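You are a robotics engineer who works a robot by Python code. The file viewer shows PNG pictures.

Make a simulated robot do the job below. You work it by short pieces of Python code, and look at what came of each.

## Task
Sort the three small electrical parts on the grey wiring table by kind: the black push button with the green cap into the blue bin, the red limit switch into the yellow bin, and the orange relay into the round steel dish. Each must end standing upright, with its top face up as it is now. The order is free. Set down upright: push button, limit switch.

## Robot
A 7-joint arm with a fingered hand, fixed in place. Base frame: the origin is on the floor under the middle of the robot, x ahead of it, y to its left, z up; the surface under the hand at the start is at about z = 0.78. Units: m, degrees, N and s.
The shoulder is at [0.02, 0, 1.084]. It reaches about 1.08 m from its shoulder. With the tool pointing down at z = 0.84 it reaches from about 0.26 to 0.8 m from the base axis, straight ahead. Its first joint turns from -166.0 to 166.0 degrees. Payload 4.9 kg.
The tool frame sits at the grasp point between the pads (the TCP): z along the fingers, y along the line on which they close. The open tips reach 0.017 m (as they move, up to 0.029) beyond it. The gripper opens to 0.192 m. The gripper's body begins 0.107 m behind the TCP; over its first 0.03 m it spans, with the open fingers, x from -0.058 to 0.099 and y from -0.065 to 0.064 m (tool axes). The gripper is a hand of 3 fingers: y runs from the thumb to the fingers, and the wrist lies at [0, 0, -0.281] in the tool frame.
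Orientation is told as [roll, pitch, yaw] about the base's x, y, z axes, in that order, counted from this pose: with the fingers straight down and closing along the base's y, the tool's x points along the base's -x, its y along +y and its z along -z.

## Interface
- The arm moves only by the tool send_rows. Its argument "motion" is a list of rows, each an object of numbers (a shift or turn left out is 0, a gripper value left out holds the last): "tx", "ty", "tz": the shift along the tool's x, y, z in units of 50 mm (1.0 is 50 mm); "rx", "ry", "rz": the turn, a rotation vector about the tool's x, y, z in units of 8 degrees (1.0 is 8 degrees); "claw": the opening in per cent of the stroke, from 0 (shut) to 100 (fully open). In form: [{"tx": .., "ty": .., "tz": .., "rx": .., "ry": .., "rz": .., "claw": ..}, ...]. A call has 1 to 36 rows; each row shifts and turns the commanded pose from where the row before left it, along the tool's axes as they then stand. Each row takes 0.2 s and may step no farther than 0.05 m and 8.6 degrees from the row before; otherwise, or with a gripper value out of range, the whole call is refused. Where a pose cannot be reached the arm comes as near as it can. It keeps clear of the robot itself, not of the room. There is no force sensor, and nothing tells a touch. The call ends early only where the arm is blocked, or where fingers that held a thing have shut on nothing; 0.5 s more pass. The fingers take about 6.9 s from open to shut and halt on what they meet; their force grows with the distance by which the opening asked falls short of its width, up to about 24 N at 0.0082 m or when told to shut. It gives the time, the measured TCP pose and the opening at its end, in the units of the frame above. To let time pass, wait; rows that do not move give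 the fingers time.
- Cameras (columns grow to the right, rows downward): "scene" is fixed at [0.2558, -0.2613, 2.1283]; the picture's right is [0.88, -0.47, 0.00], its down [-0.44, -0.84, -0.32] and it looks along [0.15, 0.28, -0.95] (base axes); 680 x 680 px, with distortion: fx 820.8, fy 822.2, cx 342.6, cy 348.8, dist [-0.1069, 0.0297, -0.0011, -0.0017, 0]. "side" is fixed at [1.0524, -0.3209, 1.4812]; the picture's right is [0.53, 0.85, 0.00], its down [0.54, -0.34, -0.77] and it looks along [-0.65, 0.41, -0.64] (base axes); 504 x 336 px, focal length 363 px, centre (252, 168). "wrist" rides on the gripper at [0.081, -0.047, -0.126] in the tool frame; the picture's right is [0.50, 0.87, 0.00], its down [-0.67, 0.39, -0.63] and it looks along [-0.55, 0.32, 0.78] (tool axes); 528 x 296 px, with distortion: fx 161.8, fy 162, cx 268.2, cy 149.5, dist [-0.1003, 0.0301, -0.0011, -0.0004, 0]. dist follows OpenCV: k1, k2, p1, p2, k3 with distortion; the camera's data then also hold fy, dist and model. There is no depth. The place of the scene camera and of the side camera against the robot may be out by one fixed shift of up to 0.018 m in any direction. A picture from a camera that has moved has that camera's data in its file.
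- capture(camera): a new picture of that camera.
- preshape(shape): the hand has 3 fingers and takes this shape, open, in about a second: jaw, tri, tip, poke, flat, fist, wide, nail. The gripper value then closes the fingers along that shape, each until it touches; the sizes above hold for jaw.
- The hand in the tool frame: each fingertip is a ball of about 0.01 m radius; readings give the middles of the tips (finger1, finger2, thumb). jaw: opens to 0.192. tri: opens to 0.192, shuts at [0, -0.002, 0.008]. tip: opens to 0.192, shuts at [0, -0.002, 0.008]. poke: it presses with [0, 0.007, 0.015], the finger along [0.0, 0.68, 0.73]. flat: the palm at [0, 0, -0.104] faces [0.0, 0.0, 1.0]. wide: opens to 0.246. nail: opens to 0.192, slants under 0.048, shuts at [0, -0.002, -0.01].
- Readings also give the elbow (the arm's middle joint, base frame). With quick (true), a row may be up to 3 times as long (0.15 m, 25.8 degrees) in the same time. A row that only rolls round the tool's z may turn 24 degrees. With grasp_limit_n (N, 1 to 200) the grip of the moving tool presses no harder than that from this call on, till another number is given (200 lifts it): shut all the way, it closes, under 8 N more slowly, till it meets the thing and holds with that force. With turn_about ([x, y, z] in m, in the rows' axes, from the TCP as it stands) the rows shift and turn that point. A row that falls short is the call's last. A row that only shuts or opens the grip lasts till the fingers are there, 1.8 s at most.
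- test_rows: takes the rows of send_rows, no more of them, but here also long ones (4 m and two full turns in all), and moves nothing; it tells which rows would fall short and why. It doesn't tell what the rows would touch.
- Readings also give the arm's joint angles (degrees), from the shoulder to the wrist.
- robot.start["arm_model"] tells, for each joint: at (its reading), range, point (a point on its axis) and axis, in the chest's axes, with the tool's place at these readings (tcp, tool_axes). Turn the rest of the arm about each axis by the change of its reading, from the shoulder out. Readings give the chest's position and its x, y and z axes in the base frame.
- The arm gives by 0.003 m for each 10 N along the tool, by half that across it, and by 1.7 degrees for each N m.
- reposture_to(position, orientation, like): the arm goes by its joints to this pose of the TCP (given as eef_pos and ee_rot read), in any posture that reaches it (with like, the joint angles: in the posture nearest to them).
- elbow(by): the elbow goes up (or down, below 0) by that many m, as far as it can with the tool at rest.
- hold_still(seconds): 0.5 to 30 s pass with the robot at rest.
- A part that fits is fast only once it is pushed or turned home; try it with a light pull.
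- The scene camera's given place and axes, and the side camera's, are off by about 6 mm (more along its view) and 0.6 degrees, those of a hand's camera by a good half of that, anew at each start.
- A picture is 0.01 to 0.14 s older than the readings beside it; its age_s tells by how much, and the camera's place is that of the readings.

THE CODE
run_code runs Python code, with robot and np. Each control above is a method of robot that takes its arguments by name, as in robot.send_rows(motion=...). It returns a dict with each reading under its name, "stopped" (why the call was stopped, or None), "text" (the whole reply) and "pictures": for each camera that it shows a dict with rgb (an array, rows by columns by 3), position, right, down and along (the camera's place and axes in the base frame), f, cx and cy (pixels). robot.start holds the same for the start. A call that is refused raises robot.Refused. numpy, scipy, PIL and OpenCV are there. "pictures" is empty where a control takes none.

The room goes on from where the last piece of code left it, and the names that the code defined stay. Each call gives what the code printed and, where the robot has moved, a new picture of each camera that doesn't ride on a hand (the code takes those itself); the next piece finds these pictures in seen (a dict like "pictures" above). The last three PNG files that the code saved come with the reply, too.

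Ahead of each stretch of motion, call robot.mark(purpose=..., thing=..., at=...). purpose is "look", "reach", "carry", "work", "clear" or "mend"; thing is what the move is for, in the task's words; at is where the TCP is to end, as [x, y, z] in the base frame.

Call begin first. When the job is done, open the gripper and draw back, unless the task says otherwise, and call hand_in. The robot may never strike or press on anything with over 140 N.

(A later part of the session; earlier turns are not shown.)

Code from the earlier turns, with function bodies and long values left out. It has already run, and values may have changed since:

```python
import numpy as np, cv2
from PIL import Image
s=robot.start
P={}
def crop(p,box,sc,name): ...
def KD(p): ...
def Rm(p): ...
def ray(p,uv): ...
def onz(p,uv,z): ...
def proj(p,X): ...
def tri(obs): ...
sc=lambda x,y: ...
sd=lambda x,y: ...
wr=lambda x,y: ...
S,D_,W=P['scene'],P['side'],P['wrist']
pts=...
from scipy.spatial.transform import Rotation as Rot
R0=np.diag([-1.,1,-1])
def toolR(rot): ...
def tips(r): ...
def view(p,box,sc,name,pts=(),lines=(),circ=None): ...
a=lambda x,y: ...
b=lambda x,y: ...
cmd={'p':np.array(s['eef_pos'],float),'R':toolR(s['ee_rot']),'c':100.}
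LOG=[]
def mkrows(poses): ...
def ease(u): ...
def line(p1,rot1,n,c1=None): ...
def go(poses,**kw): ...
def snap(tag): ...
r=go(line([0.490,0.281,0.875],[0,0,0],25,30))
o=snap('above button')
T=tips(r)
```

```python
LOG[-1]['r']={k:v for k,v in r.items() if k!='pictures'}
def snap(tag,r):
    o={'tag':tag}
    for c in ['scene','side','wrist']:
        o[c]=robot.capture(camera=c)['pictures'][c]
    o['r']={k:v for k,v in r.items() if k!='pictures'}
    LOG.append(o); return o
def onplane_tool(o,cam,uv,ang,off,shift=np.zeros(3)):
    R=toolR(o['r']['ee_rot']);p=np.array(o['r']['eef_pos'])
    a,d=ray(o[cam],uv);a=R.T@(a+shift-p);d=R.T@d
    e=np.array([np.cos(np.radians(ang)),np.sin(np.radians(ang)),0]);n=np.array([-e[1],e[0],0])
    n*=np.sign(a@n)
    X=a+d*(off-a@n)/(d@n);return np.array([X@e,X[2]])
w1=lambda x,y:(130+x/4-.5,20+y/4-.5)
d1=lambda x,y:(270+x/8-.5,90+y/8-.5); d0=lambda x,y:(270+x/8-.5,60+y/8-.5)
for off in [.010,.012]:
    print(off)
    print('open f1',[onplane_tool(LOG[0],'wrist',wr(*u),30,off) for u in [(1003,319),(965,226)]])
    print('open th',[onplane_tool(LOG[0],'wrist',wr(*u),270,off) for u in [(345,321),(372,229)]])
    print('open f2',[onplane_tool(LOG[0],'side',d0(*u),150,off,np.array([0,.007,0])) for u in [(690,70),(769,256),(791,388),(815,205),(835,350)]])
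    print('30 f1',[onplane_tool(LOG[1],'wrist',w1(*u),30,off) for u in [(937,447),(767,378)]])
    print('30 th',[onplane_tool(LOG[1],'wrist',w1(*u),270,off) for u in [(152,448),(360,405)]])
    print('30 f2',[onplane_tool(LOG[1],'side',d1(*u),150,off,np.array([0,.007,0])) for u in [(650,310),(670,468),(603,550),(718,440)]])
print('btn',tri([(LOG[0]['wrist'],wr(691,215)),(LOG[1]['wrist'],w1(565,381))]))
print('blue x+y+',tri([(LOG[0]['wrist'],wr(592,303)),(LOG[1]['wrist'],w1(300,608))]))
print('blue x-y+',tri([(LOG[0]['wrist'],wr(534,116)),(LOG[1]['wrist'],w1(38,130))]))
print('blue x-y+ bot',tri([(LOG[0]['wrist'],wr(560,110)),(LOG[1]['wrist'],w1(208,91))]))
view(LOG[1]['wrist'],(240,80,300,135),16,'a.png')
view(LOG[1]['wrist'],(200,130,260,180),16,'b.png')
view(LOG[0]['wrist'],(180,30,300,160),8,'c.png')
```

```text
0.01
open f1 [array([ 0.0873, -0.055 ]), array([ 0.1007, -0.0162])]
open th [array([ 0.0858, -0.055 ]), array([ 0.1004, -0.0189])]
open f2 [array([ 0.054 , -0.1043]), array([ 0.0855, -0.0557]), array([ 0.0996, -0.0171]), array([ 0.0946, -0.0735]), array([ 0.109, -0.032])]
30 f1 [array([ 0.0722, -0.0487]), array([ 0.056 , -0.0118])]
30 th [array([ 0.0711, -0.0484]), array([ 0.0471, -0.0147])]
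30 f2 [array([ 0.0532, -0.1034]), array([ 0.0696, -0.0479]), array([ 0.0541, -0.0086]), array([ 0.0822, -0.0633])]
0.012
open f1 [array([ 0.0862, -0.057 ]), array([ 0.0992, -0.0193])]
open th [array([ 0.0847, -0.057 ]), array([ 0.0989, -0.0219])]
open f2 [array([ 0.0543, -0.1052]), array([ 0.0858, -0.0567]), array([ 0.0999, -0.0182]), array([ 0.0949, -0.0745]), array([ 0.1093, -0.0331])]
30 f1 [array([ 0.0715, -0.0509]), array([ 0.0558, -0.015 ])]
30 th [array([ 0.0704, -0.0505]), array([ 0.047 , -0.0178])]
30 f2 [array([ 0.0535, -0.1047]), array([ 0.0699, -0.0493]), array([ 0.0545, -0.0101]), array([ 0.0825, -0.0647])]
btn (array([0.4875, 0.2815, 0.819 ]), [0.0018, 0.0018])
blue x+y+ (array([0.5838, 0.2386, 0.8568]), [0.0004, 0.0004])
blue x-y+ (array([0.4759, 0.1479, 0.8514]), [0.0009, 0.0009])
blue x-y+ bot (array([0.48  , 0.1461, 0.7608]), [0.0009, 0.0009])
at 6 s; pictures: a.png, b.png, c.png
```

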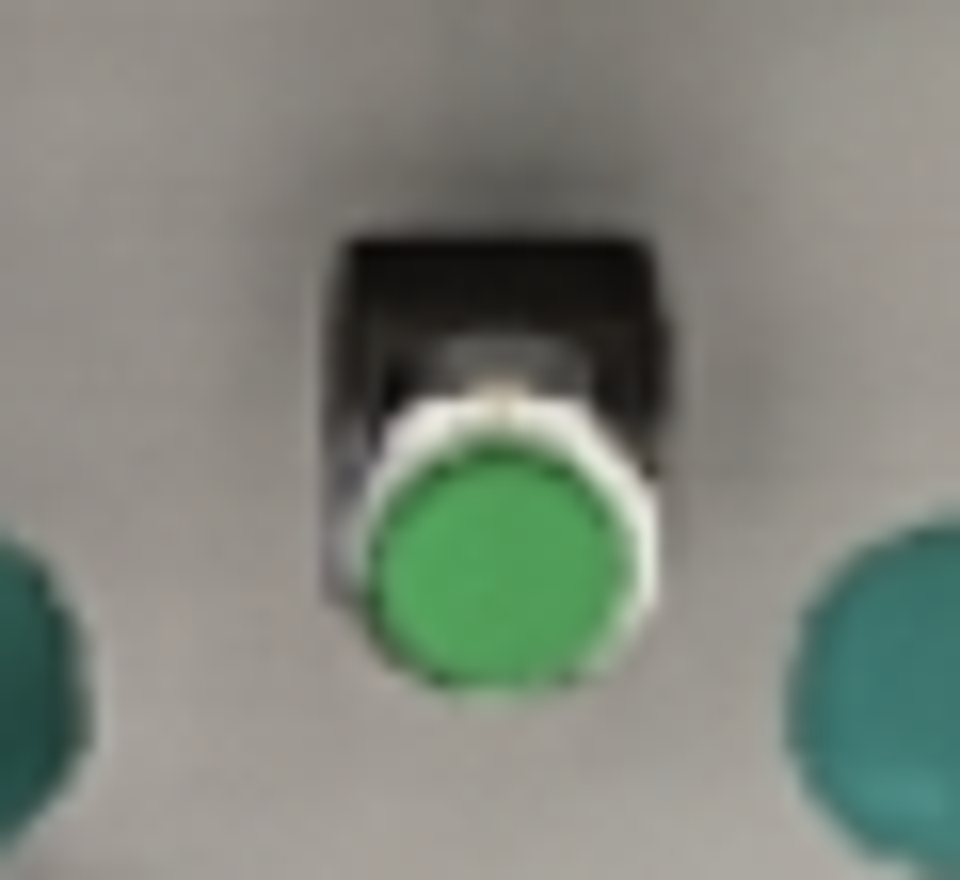

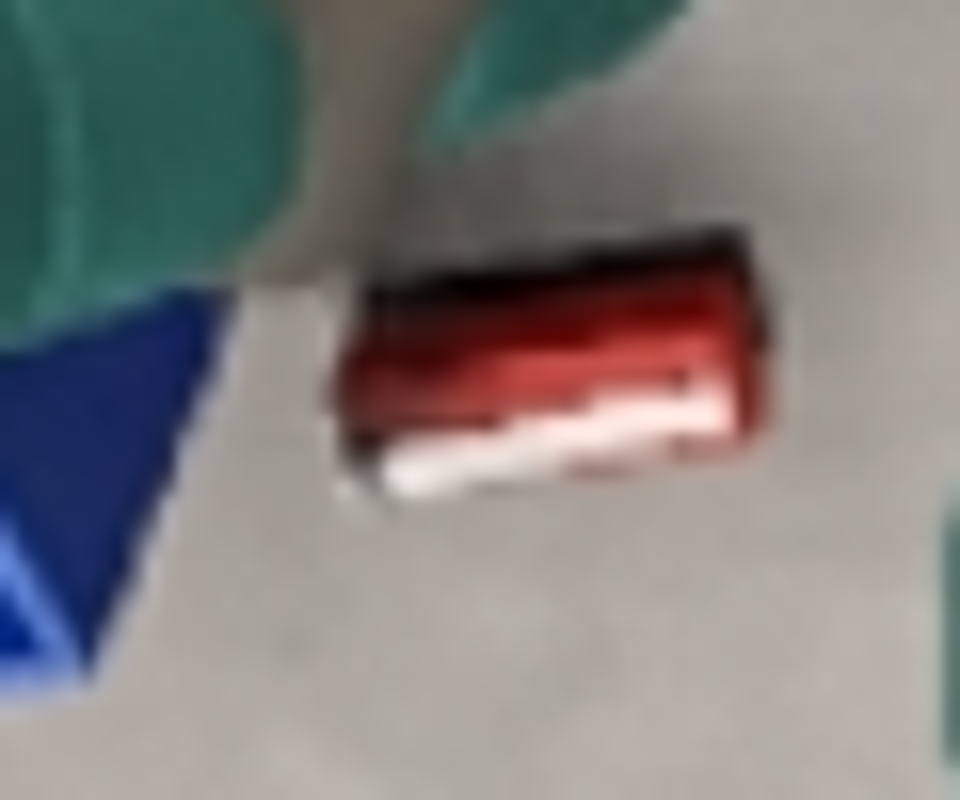

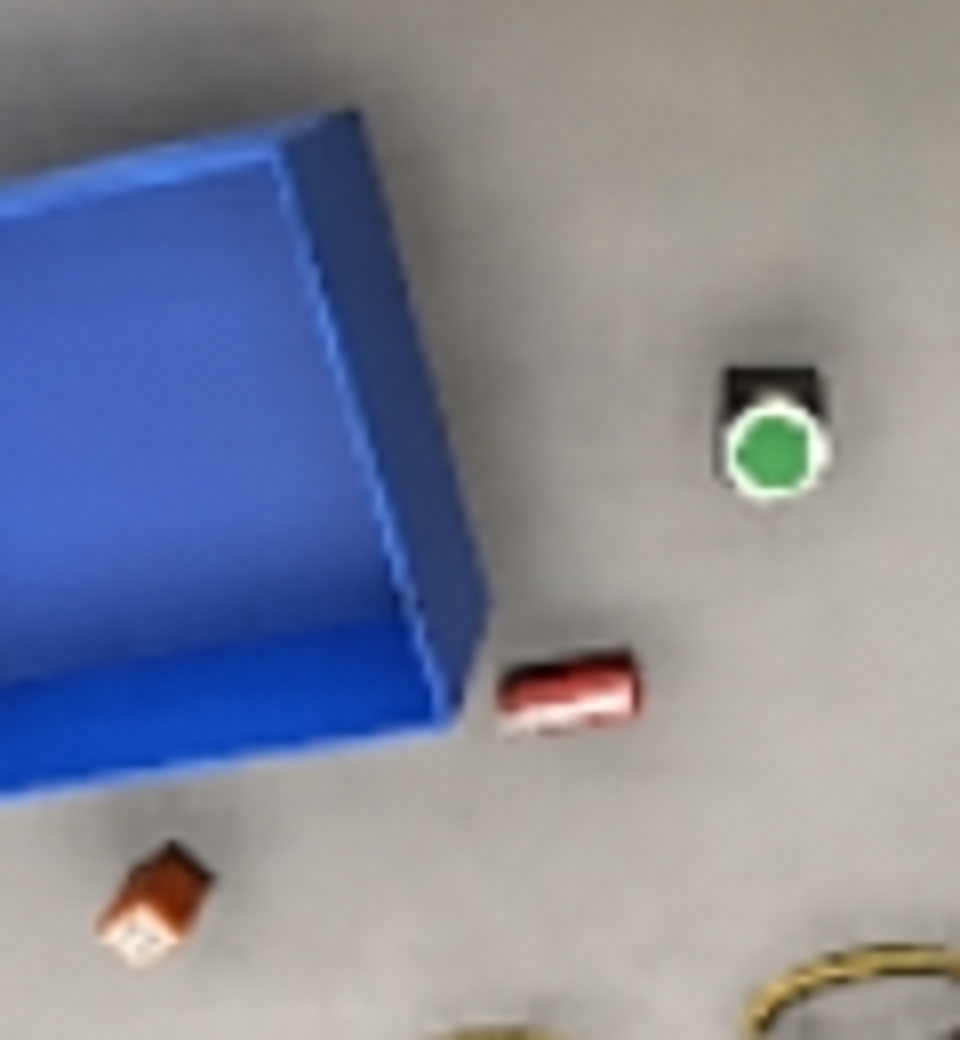

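```python
view(LOG[1]['scene'],(260,55,600,255),4,'a.png')
view(LOG[1]['side'],(370,130,504,336),6,'b.png')
view(LOG[0]['wrist'],(170,80,380,215),6,'c.png')
```

```text
at 6 s; pictures: a.png, b.png, c.png
```

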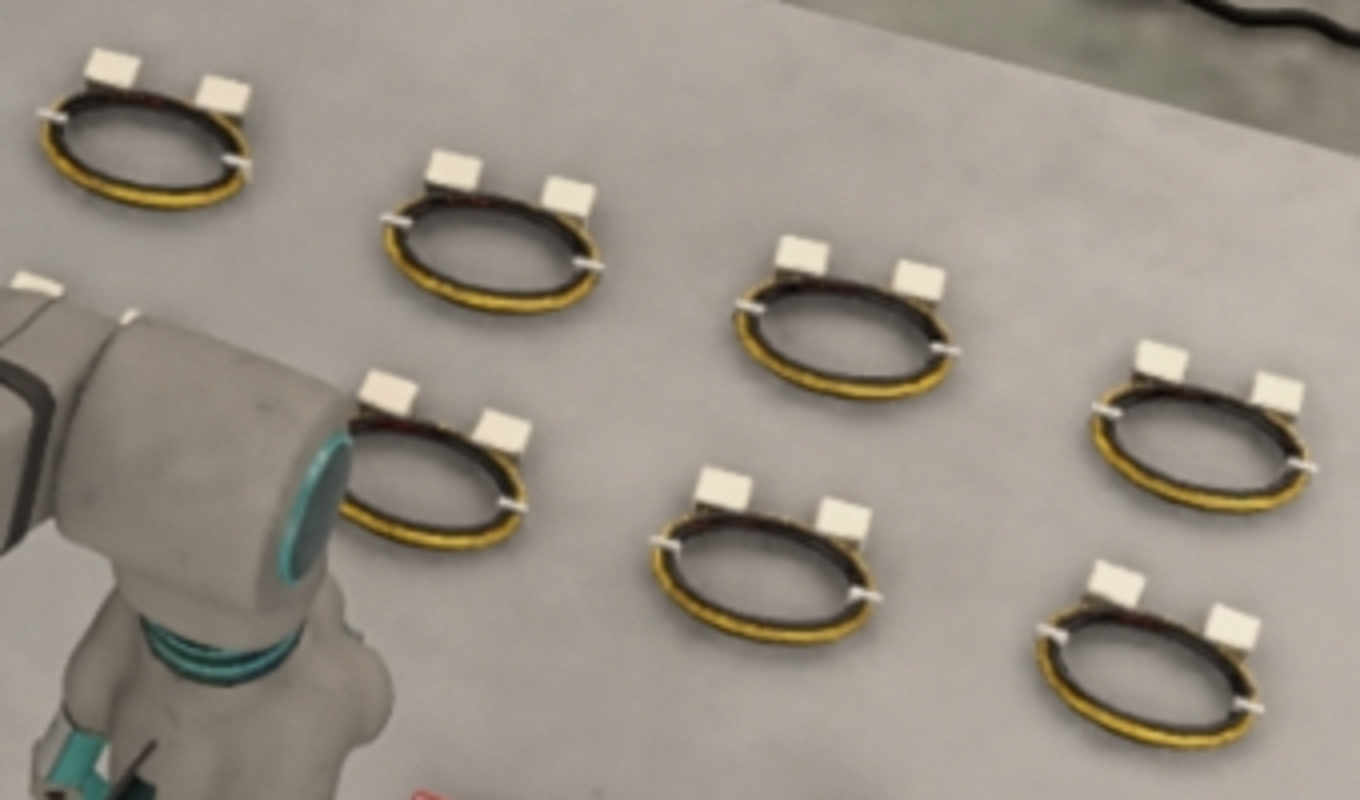

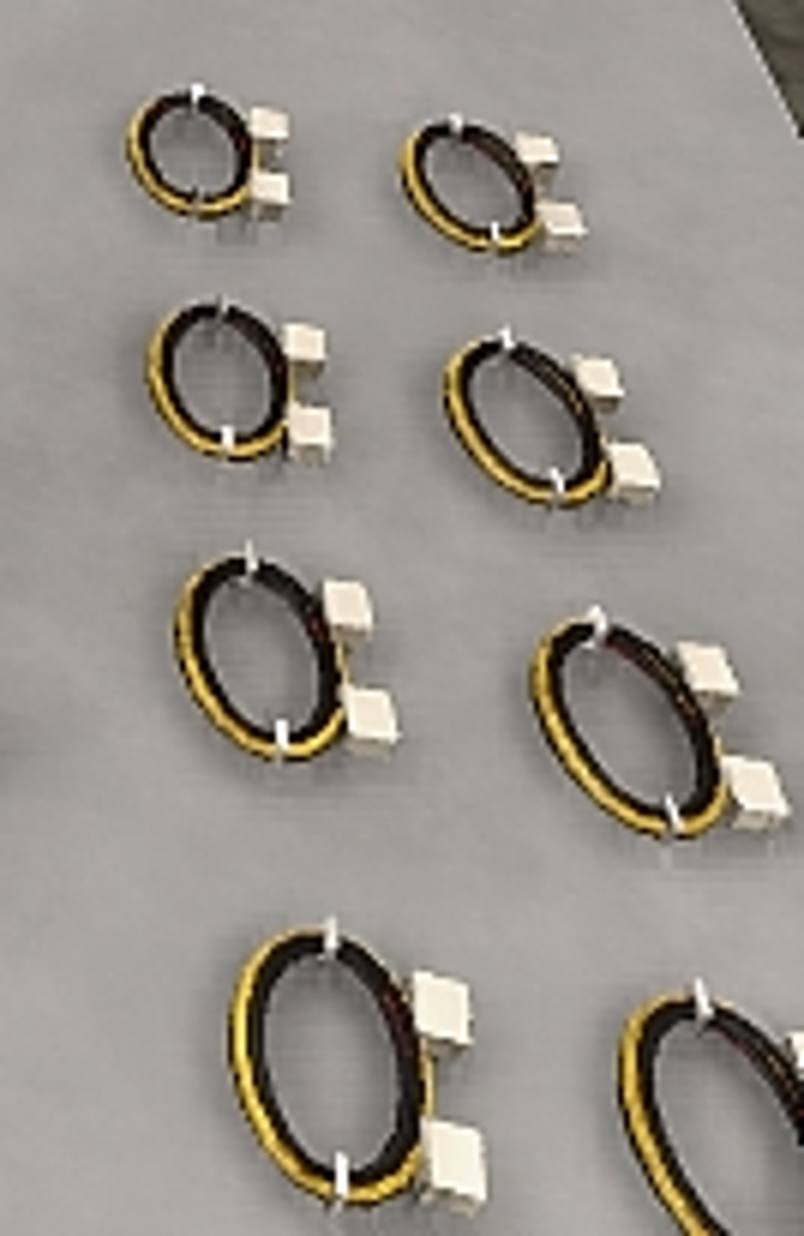

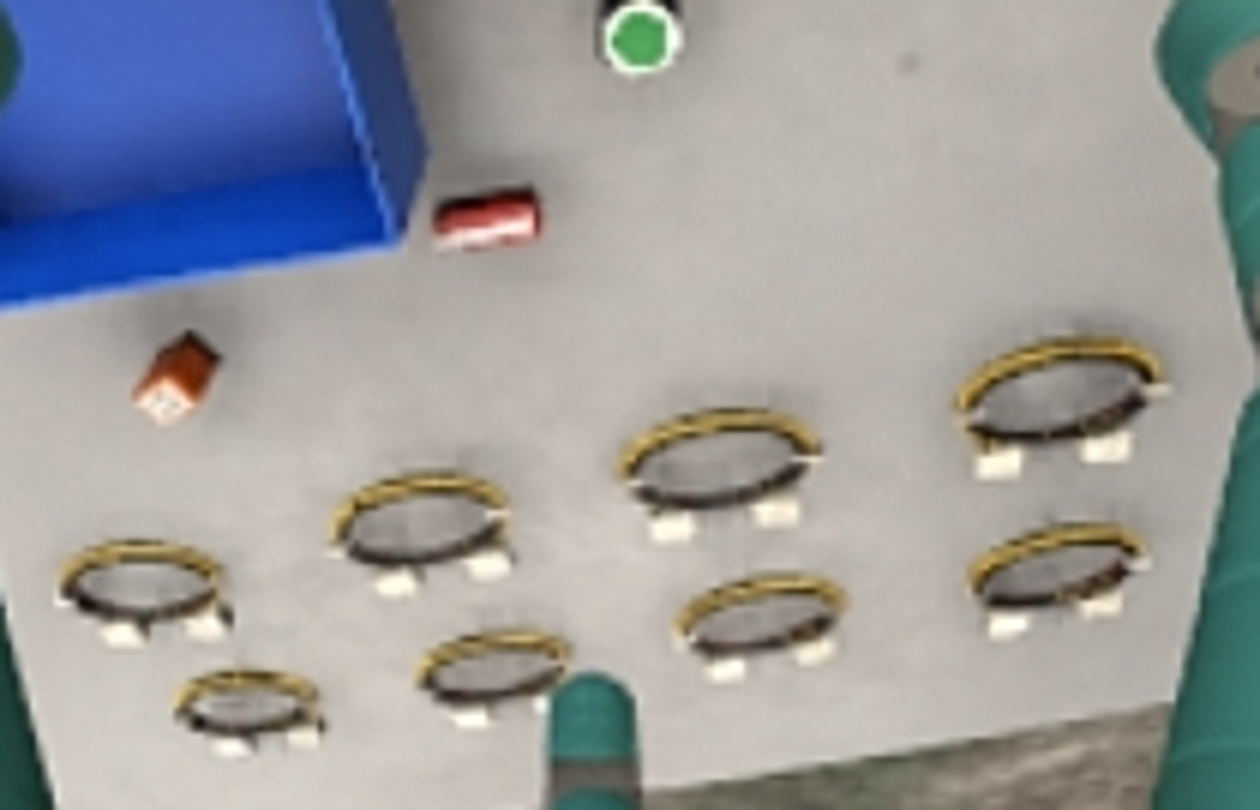

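```python
from scipy.optimize import least_squares
Z=lambda x0,y0,k:(lambda x,y:(x0+x/k-.5,y0+y/k-.5))
A=Z(260,55,4);B=Z(370,130,6);C=Z(170,80,6);w8=Z(180,30,8)
OBS={}
def add(n,*ob): OBS.setdefault(n,[]).extend(ob)
con=[((113,68),(537,148),(1101,602)),((223,95),(561,217),(1007,626)),((453,171),(598,375),(815,651)),((569,197),(633,464),(726,670)),
((802,256),(706,665),None),((919,281),(752,783),(471,717)),((1161,360),None,(303,738)),((1278,394),None,(232,746)),
((388,393),(304,340),(776,513)),((503,431),(309,424),(671,528)),((724,489),(346,601),(488,566)),((844,520),(370,711),(395,584)),
((1117,584),(442,1004),(205,628)),((1233,627),(454,1157),(122,635)),(None,(269,122),(1106,448)),(None,(270,187),(998,464))]
for i,(u,v,w) in enumerate(con):
    if u: add(f'c{i}',(0,'scene',A(*u)))
    if v: add(f'c{i}',(0,'side',B(*v)))
    if w: add(f'c{i}',(0,'wrist',C(*w)))
add('c8',(1,'wrist',w1(694,752)));add('c10',(1,'wrist',w1(442,786)));add('c11',(1,'wrist',w1(364,795)))
add('btn',(0,'scene',sc(142,229)),(0,'side',sd(594,149)),(0,'wrist',w8(775,454)),(1,'wrist',Z(240,80,16)(500,575)))
add('relay',(0,'scene',sc(913,175)),(0,'side',sd(878,745)),(0,'wrist',w8(140,935)))
add('bA',(0,'scene',sc(450,173)),(0,'side',sd(692,262)),(0,'wrist',w8(450,725)),(1,'wrist',w1(300,607)))
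add('bB',(0,'scene',sc(286,528)),(0,'side',sd(276,171)),(0,'wrist',w8(277,152)),(1,'wrist',w1(38,132)))
add('bC',(0,'scene',sc(836,793)),(0,'side',sd(86,688)),(0,'wrist',wr(321,168)))
add('bD',(0,'scene',sc(983,437)),(0,'side',sd(558,818)))
add('bB0',(0,'scene',sc(281,607)),(0,'wrist',w8(358,108)),(1,'wrist',w1(208,91)))
add('bC0',(0,'scene',sc(824,833)),(0,'side',sd(83,771)))
add('sp1',(0,'scene',sc(598,116)),(0,'side',sd(880,551)))
add('sp2',(0,'wrist',C(908,63)),(0,'side',sd(725,84)))
add('sp3',(0,'scene',a(860,908)),(0,'side',b(153,750)))
for k,(u,v) in {'yA':(a(660,820),b(145,416)),'yB':(a(940,441),b(510,543)),'yC':(a(365,110),b(800,340)),'yD':(a(93,458),b(482,250)),'yE':(a(186,497),b(408,188)),'yF':(a(473,132),b(742,289))}.items():
    add(k,(0,'scene',u),(0,'side',v))
s0=Z(220,170,6)
add('t_f1',(0,'scene',s0(165,352)),(0,'side',d0(393,207)),(0,'wrist',wr(944,218)))
add('t_f2',(0,'side',d0(801,455)),(0,'wrist',wr(671,497)))
add('t_th',(0,'scene',s0(803,728)),(0,'side',d0(175,467)),(0,'wrist',wr(396,219)))
T0=tips(s); PRI={'t_f1':(T0[0],.0015),'t_f2':(T0[1],.0015),'t_th':(T0[2],.0015)}
def corr(i,c,x=None):
    x=CAL if x is None else x
    o=LOG[i] if isinstance(i,int) else i
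    p=dict(o[c]);k={'scene':0,'side':6,'wrist':12}[c];R=Rm(p)
    Rn=Rot.from_rotvec(x[k+3:k+6]).as_matrix()@R
    p['position']=np.array(p['position'])+(R.T@x[k:k+3] if c=='wrist' else x[k:k+3])
    p['right'],p['down'],p['along']=Rn;return p
def BA(verbose=True):
    global CAL,PT
    names=list(OBS);x0=np.zeros(18);nl=len(LOG)
    X0=np.array([tri([(LOG[i][c],uv) for i,c,uv in OBS[n]])[0] for n in names])
    def f(v):
        x=v[:18];dp=v[18:18+3*nl].reshape(-1,3);X=v[18+3*nl:].reshape(-1,3);res=[];cams={}
        for n,Xi in zip(names,X):
            for i,c,uv in OBS[n]:
                if (i,c) not in cams: cams[i,c]=corr(i,c,x)
                res+=list((proj(cams[i,c],Xi-(dp[i] if c=='wrist' else 0))[0]-uv)/(1. if n.startswith('t_') else .4))
            if n in PRI: res+=list((Xi-PRI[n][0])/PRI[n][1])
        cz=np.array([Xi[2] for n,Xi in zip(names,X) if n[0]=='c']);res+=list((cz-cz.mean())/.0005)
        for grp in (['sp1','sp2','sp3','bB0','bC0'],['bA','bB'],['bC','bD'],['yA','yB','yE','yF']):
            cz=np.array([X[names.index(n)][2] for n in grp]);res+=list((cz-cz.mean())/.0005)
        res+=list(x/np.array([.01]*3+[.008]*3+[.01]*3+[.008]*3+[.002]*3+[.004]*3))+list(dp.ravel()/.0006)
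        return np.array(res)
    sol=least_squares(f,np.r_[x0,np.zeros(3*nl),X0.ravel()],loss='soft_l1',x_scale=.001)
    CAL=sol.x[:18];PT=dict(zip(names,sol.x[18+3*nl:].reshape(-1,3)))
    print(CAL.reshape(3,6),'rms',np.sqrt((sol.fun**2).mean()),'\n',sol.x[18:18+3*nl].reshape(-1,3))
    for n in names:
        if verbose and (n[0]!='c' or n=='c8'): print(n,PT[n],[np.round(proj(corr(i,c),PT[n])[0]-uv,1).tolist() for i,c,uv in OBS[n]])
BA()
```

```text
[[ 0.0021  0.015  -0.0206 -0.0031  0.0013  0.0024]
 [-0.0003  0.0108 -0.0032 -0.0018  0.0002 -0.0004]
 [-0.0008  0.0003 -0.0005  0.0006 -0.0052 -0.009 ]] rms 0.45406211118942097 
 [[-0.0004  0.0001  0.0003]
 [ 0.0005 -0.0002 -0.0002]]
c8 [0.67   0.4825 0.7925] [[0.2, -0.1], [-0.0, 0.1], [0.2, -0.0], [-0.1, -0.3]]
btn [0.4883 0.2842 0.8183] [[0.0, -0.1], [-0.1, -0.0], [0.2, 0.1], [-0.4, 0.0]]
relay [0.7342 0.1791 0.8159] [[-0.1, 0.1], [0.1, 0.0], [0.0, 0.2]]
bA [0.5818 0.2383 0.8576] [[0.0, -0.1], [0.0, -0.1], [0.2, 0.1], [-0.3, -0.2]]
bB [0.4741 0.1524 0.8575] [[-0.1, 0.0], [-0.1, -0.1], [-0.3, -1.0], [-0.1, 0.7]]
bC [ 0.5977 -0.001   0.8175] [[0.1, 0.3], [0.6, -0.0], [0.0, -0.2]]
bD [0.7055 0.0842 0.8174] [[0.1, -0.0], [-0.0, -0.1]]
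bB0 [0.4733 0.1531 0.7789] [[0.1, -0.3], [0.3, -0.4], [-0.3, 0.3]]
bC0 [ 0.5973 -0.0032  0.7791] [[-0.1, -0.1], [-0.2, 0.3]]
sp1 [0.6596 0.2637 0.779 ] [[-0.0, 0.0], [0.0, 0.0]]
sp2 [0.4515 0.3887 0.779 ] [[0.2, -0.1], [-0.0, -0.1]]
sp3 [0.32   0.0177 0.7791] [[-0.0, 0.1], [0.2, 0.0]]
yA [0.2733 0.0481 0.8882] [[0.0, 0.2], [0.5, -0.0]]
yB [0.4036 0.1161 0.8881] [[0.0, -0.1], [-0.1, -0.1]]
yC [0.2923 0.3261 0.8331] [[-0.0, -0.2], [-0.5, 0.1]]
yD [0.1618 0.2575 0.8298] [[-0.0, -0.2], [-0.5, 0.1]]
yE [0.187  0.2088 0.8882] [[0.0, 0.1], [0.2, -0.1]]
yF [0.3182 0.2776 0.8882] [[0.0, 0.2], [0.5, -0.1]]
t_f1 [0.393  0.3136 1.028 ] [[-0.0, 0.1], [-0.2, -0.5], [0.3, -0.0]]
t_f2 [0.5766 0.3126 1.027 ] [[-0.7, -0.4], [0.4, -0.0]]
t_th [0.485  0.1532 1.0272] [[0.2, -0.1], [-0.4, -0.3], [0.2, -0.2]]
at 6 s; pictures: none, as the robot has not moved
```

```python
ZT=0.779
W1=corr(1,'wrist');W0=corr(0,'wrist');S=corr(1,'scene');D_=corr(1,'side')
q=Z(240,80,16)
e1,e2=onz(W1,q(342,238),ZT),onz(W1,q(652,238),ZT);print(e1,e2,np.linalg.norm(e1-e2),np.degrees(np.arctan2(*(e2-e1)[1::-1])),'dist to centre',np.linalg.norm(((e1+e2)/2-PT['btn'])[:2]))
def box(c,ang,L,Wd,z0,z1):
    u=np.array([np.cos(np.radians(ang)),np.sin(np.radians(ang))]);v=np.array([-u[1],u[0]])
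    cs=[np.array(c[:2])+u*L/2*i+v*Wd/2*j for i,j in[(1,1),(1,-1),(-1,-1),(-1,1)]];ls=[]
    for k in range(4):
        p,q_=cs[k],cs[(k+1)%4]
        ls+=[(np.r_[p,z0],np.r_[q_,z0]),(np.r_[p,z1],np.r_[q_,z1]),(np.r_[p,z0],np.r_[p,z1])]
    return ls
def ring(c,r,z,n=24):
    ps=[np.array([c[0]+r*np.cos(t),c[1]+r*np.sin(t),z]) for t in np.linspace(0,2*np.pi,n+1)]
    return list(zip(ps[:-1],ps[1:]))
bc=PT['btn']
L=box(bc,30,.028,.028,ZT,ZT+.02)+ring(bc,.0125,ZT+.034)+ring(bc,.0125,ZT+.02)+ring(bc,.01,ZT+.039)
def multi(specs,name,**kw):
    ims=[]
    for p,X,half,k in specs:
        u=proj(p,X)[0].round().astype(int);bx=(u[0]-half,u[1]-half,u[0]+half,u[1]+half)
        view(p,bx,k,'/tmp/_t.png');i1=np.array(Image.open('/tmp/_t.png'))
        view(p,bx,k,'/tmp/_t.png',**kw);ims.append(np.vstack([i1,np.array(Image.open('/tmp/_t.png'))]))
    Image.fromarray(np.hstack(ims)).save(name)
m=bc-[0,0,.02]
multi([(W1,m,20,12),(S,m,15,16),(D_,m,12,20)],'a.png',lines=L)
q=Z(200,130,16)
e1,e2=onz(W1,q(365,285),ZT),onz(W1,q(745,230),ZT);print('switch',e1,e2,np.linalg.norm(e1-e2),np.degrees(np.arctan2(*(e2-e1)[1::-1])))
e3,e4=onz(D_,sd(728,452),ZT),onz(D_,sd(772,459),ZT);print(e3,e4,np.linalg.norm(e3-e4))
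u=(e2-e1)/np.linalg.norm(e2-e1);swc=(e1+e2)/2+np.array([u[1],-u[0],0])*.008;print(swc)
L=box(swc,np.degrees(np.arctan2(u[1],u[0])),np.linalg.norm(e1-e2),.016,ZT,ZT+.02)
m=swc+[0,0,.012]
multi([(W1,m,20,12),(S,m,15,16),(D_,m,12,20)],'b.png',lines=L)
m=PT['relay']-[0,0,.018]
L=box(m,-28,.028,.022,ZT,ZT+.036)
multi([(W0,m,12,20),(S,m,15,16),(D_,m,12,20)],'c.png',lines=L)
```

```text
[0.4837 0.2671 0.779 ] [0.4702 0.2906 0.779 ] 0.027116803124105457 119.728083058461 dist to centre 0.012563068541706341
switch [0.6002 0.2526 0.779 ] [0.5727 0.286  0.779 ] 0.04322623515957128 129.4856069406229
[0.6003 0.2528 0.779 ] [0.6105 0.263  0.779 ] 0.014443287524921031
[0.5926 0.2744 0.779 ]
at 6 s; pictures: b.png, _t.png, c.png
```

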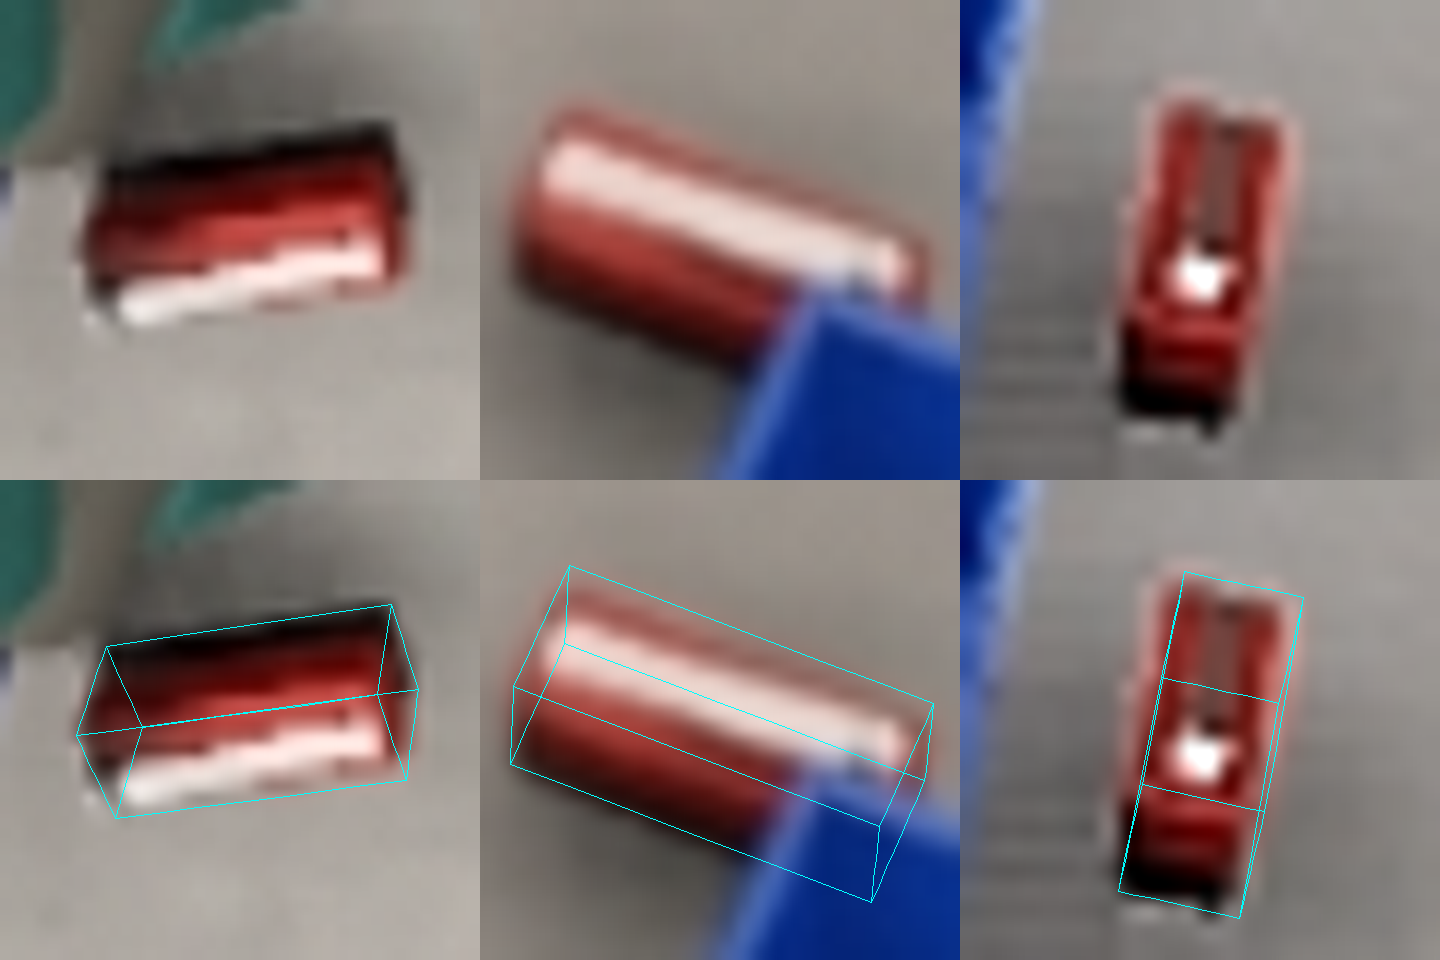

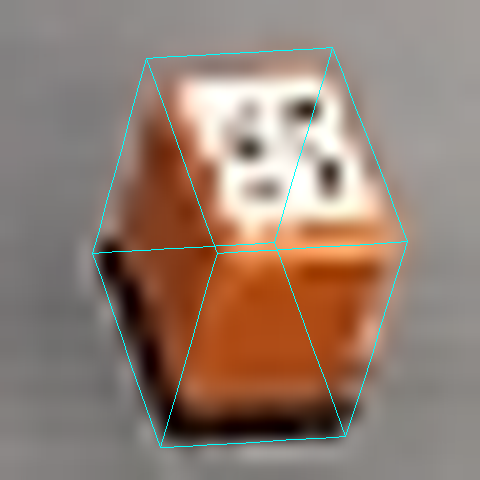

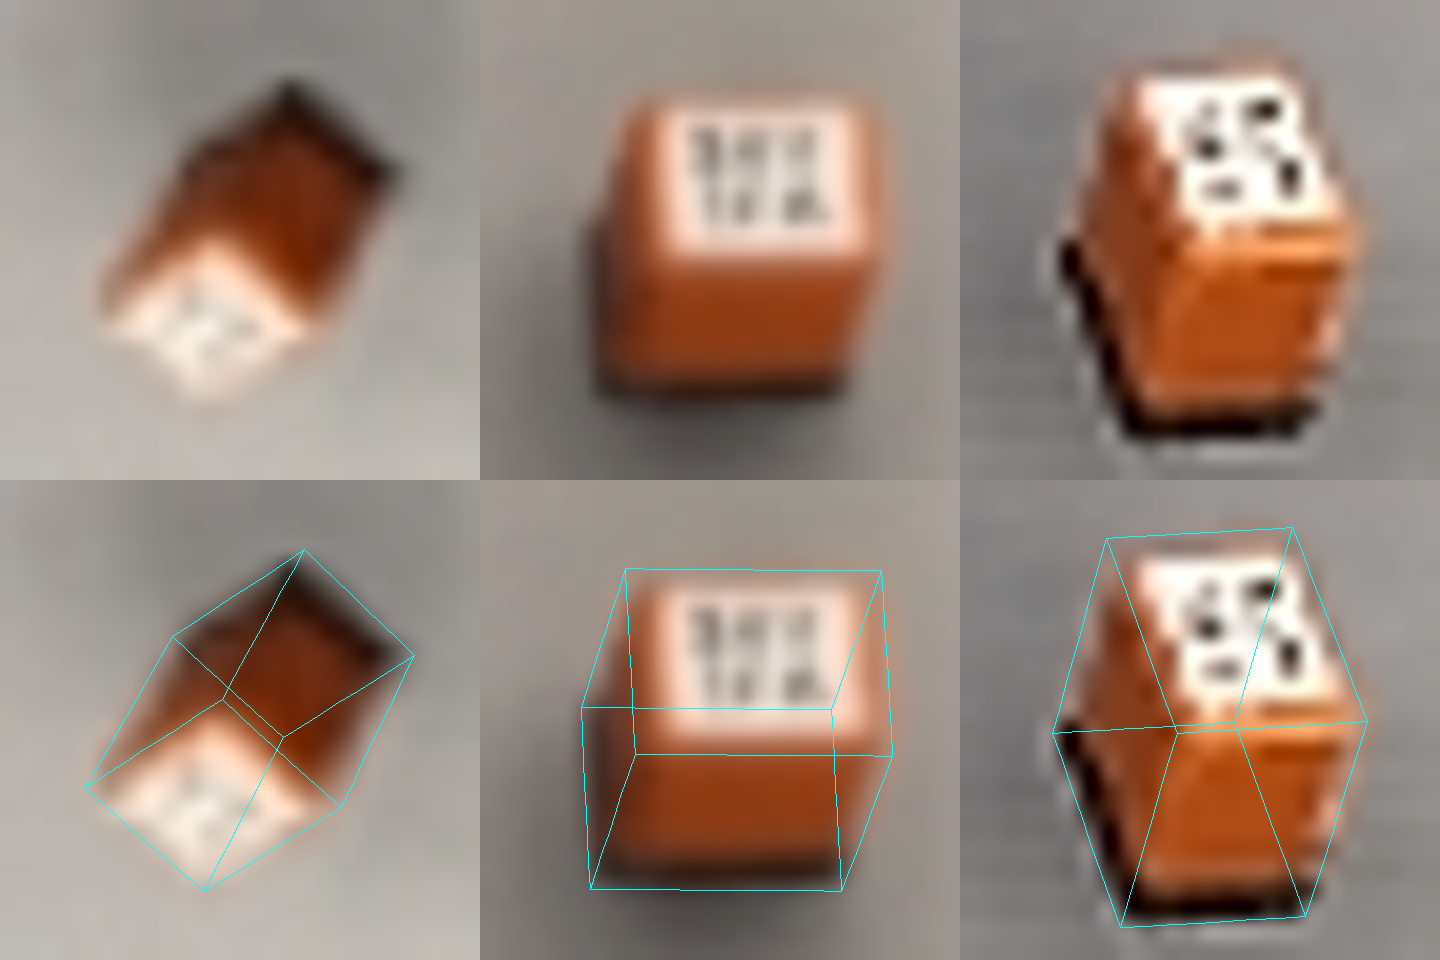

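View /workdir/runs/start0/a.png

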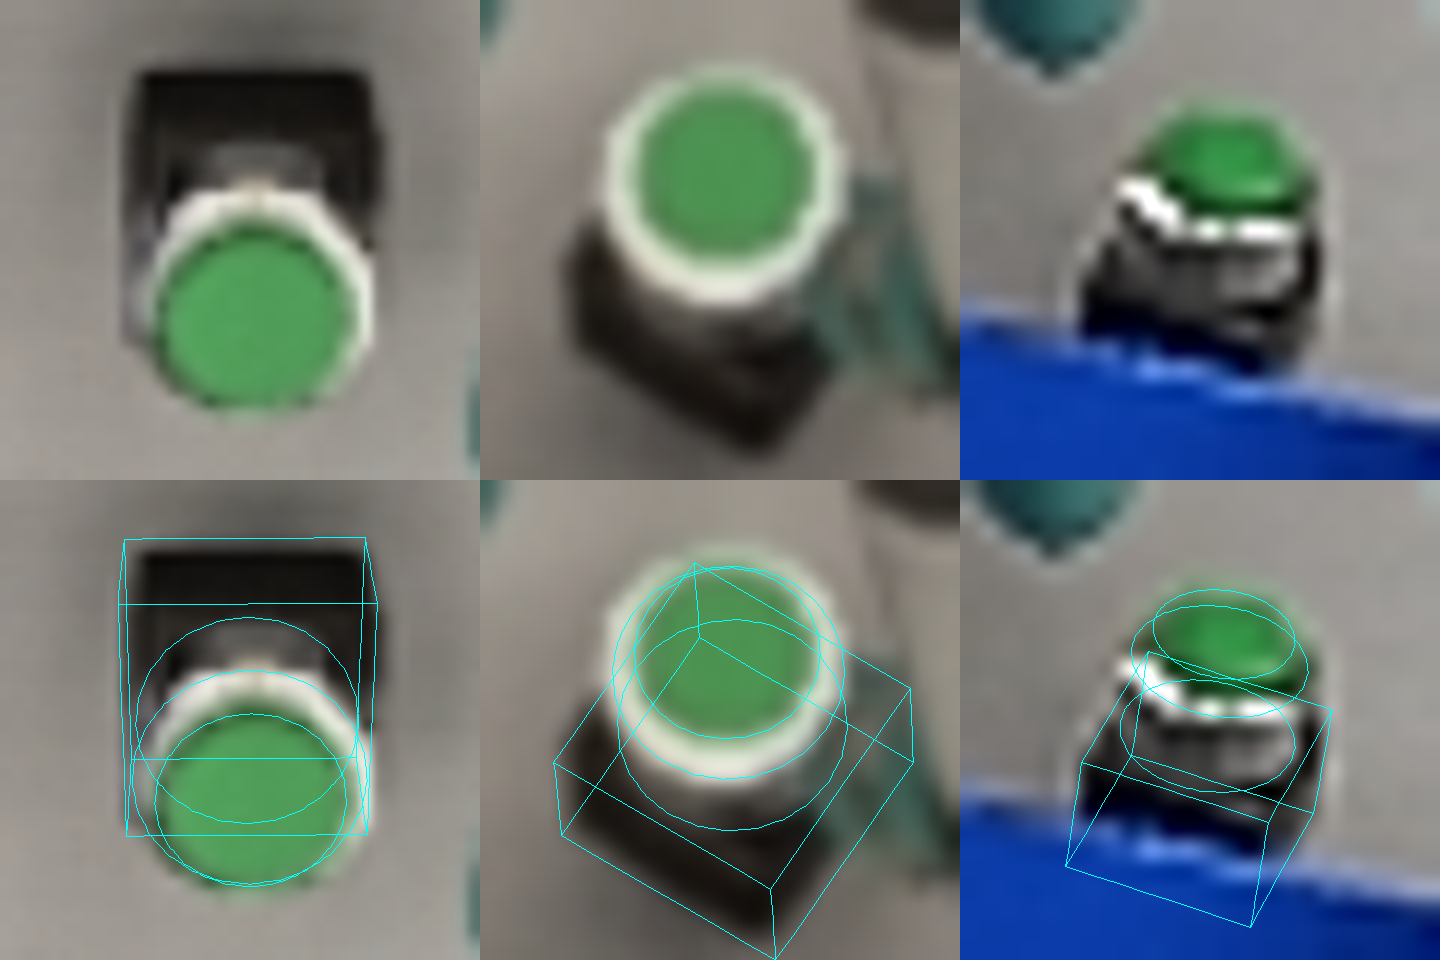

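```python
import io
def viewarr(p,box,sc,**kw):
    bio=io.BytesIO();bio.name='x.bmp';view(p,box,sc,bio,**kw);bio.seek(0);return np.array(Image.open(bio))
def multi(specs,name,**kw):
    ims=[]
    for p,X,half,k in specs:
        u=proj(p,X)[0].round().astype(int);bx=(u[0]-half,u[1]-half,u[0]+half,u[1]+half)
        ims.append(np.vstack([viewarr(p,bx,k),viewarr(p,bx,k,**kw)]) if kw else viewarr(p,bx,k))
    Image.fromarray(np.hstack(ims)).save(name)
robot.mark(purpose='reach',thing='black push button with the green cap',at=[0.488,0.2845,0.817])
r=go(line([0.4878,0.2858,0.817],[0,0,0],9,22))
o=snap('at button',r);T=tips(r)
Lb=lambda bc,ang,z:box(bc,ang,.027,.027,z,z+.022)+ring(bc,.0125,z+.034)+ring(bc,.0105,z+.039)
m=bc-[0,0,.01]
multi([(corr(o,'wrist'),m,60,4),(corr(o,'scene'),m,48,5),(corr(o,'side'),m,40,6)],'a.png',lines=Lb(bc,30,ZT),pts=T,circ=.01)
```

```text
time_s: 8.3
eef_pos: [0.4879, 0.2861, 0.8171]
ee_rot: [0.0, 0.0, 0.0]
opening: 0.0411
shape: jaw
fingertips: [[0.0264, 0.0151, 0.0076], [-0.0267, 0.0152, 0.0074], [-0.0006, -0.0307, 0.0082]]
joint angles: [-38.6, 19.5, 23.1, 91.1, 0.0, 46.4, -51.4]
elbow: [0.1865, 0.1319, 1.3584]
joints allow a turn about the tool's z of: [220.0, -120.0]
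 stopped: None | cmd [0.4878 0.2858 0.817 ]
at 8 s; pictures: scene, side, a.png
```

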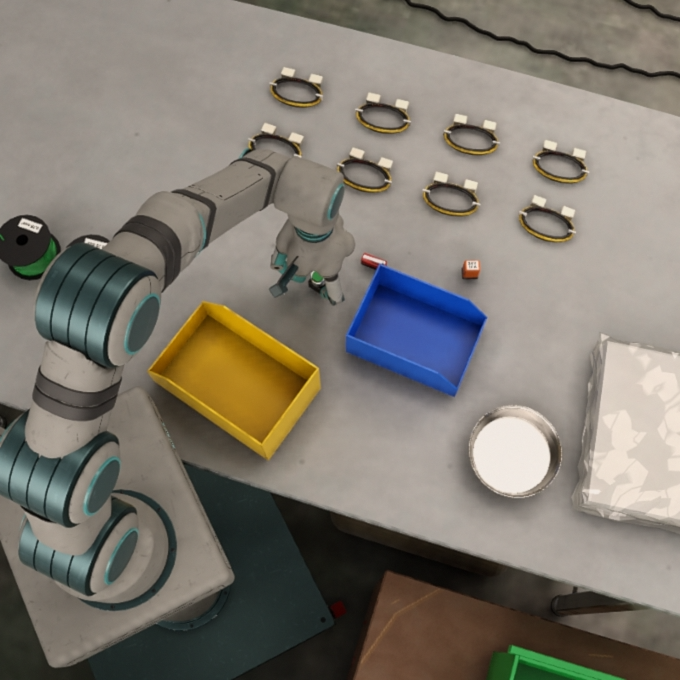

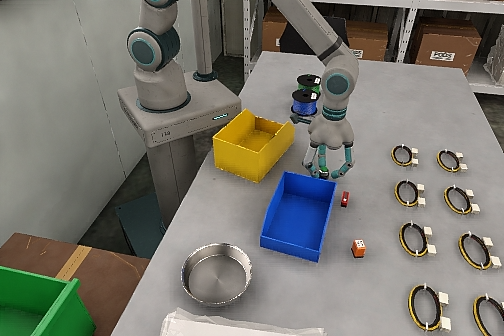

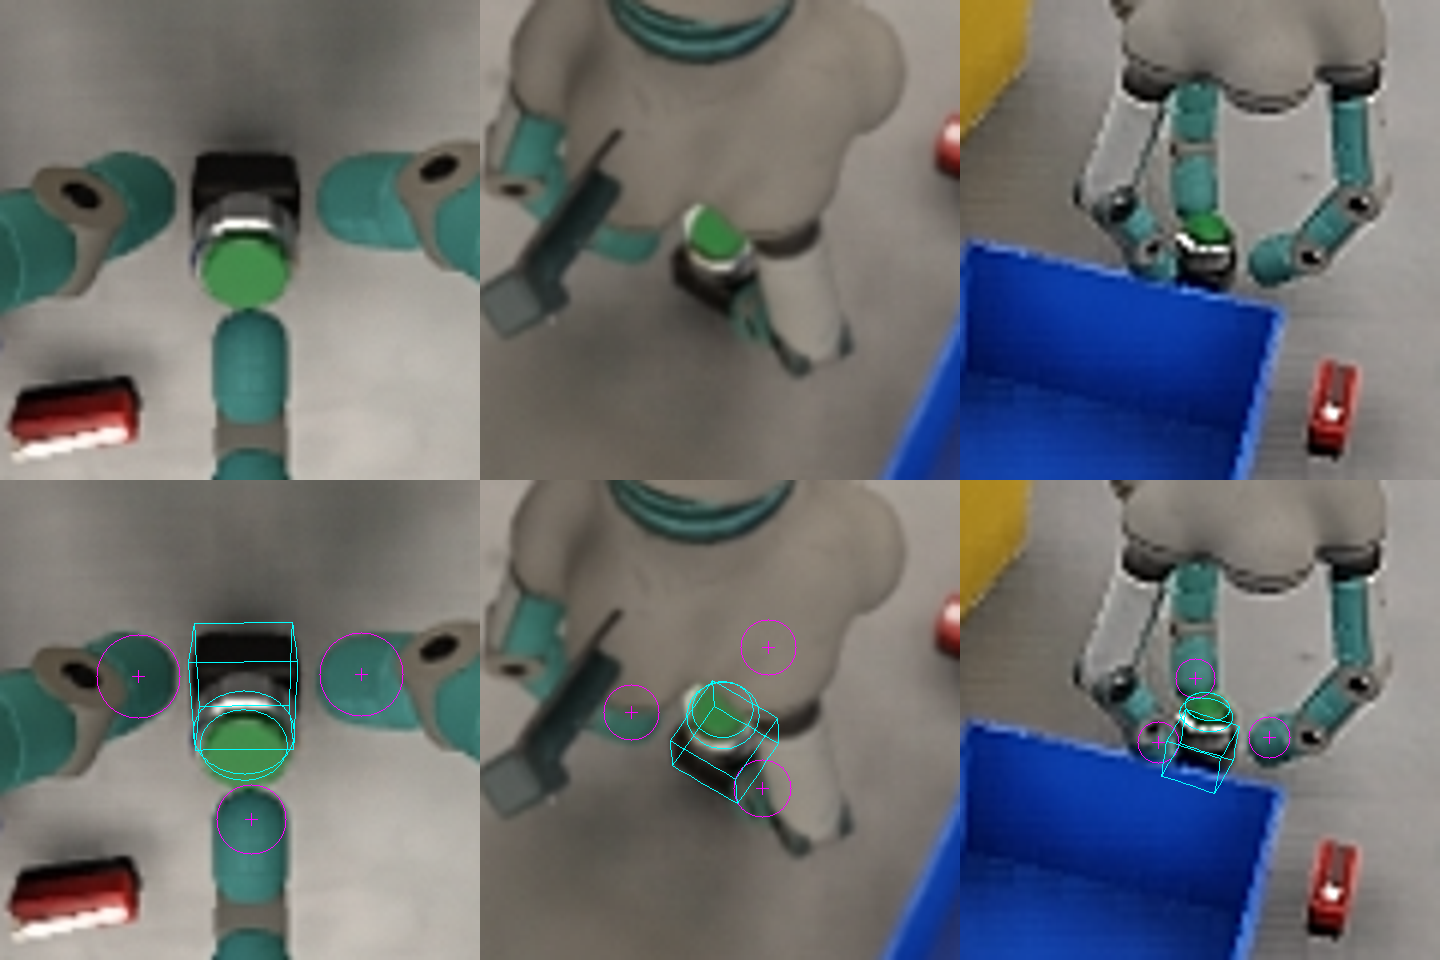

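```python
p=np.array([0.4885,0.2850,0.817])
r=go([(p,cmd['R'],19),(p,cmd['R'],0)],grasp_limit_n=8)
o=snap('button gripped',r);T=tips(r)
multi([(corr(o,'wrist'),m,60,4),(corr(o,'scene'),m,48,5),(corr(o,'side'),m,40,6)],'a.png',lines=Lb(bc,30,ZT),pts=T,circ=.01)
view(o['wrist'],(130,20,400,250),4,'c.png')
```

```text
time_s: 9.7
eef_pos: [0.4876, 0.2845, 0.8176]
ee_rot: [0.0, 0.0, 0.0]
opening: 0.0228
shape: jaw
fingertips: [[0.0177, 0.0112, 0.0078], [-0.0184, 0.0109, 0.0068], [0.0003, -0.0197, 0.0081]]
joint angles: [-38.4, 19.4, 23.1, 91.1, 0.0, 46.4, -51.6]
elbow: [0.1868, 0.1296, 1.3616]
joints allow a turn about the tool's z of: [220.0, -120.0]
 stopped: None | cmd [0.4885 0.285  0.817 ]
at 10 s; pictures: scene, side, a.png, c.png
```

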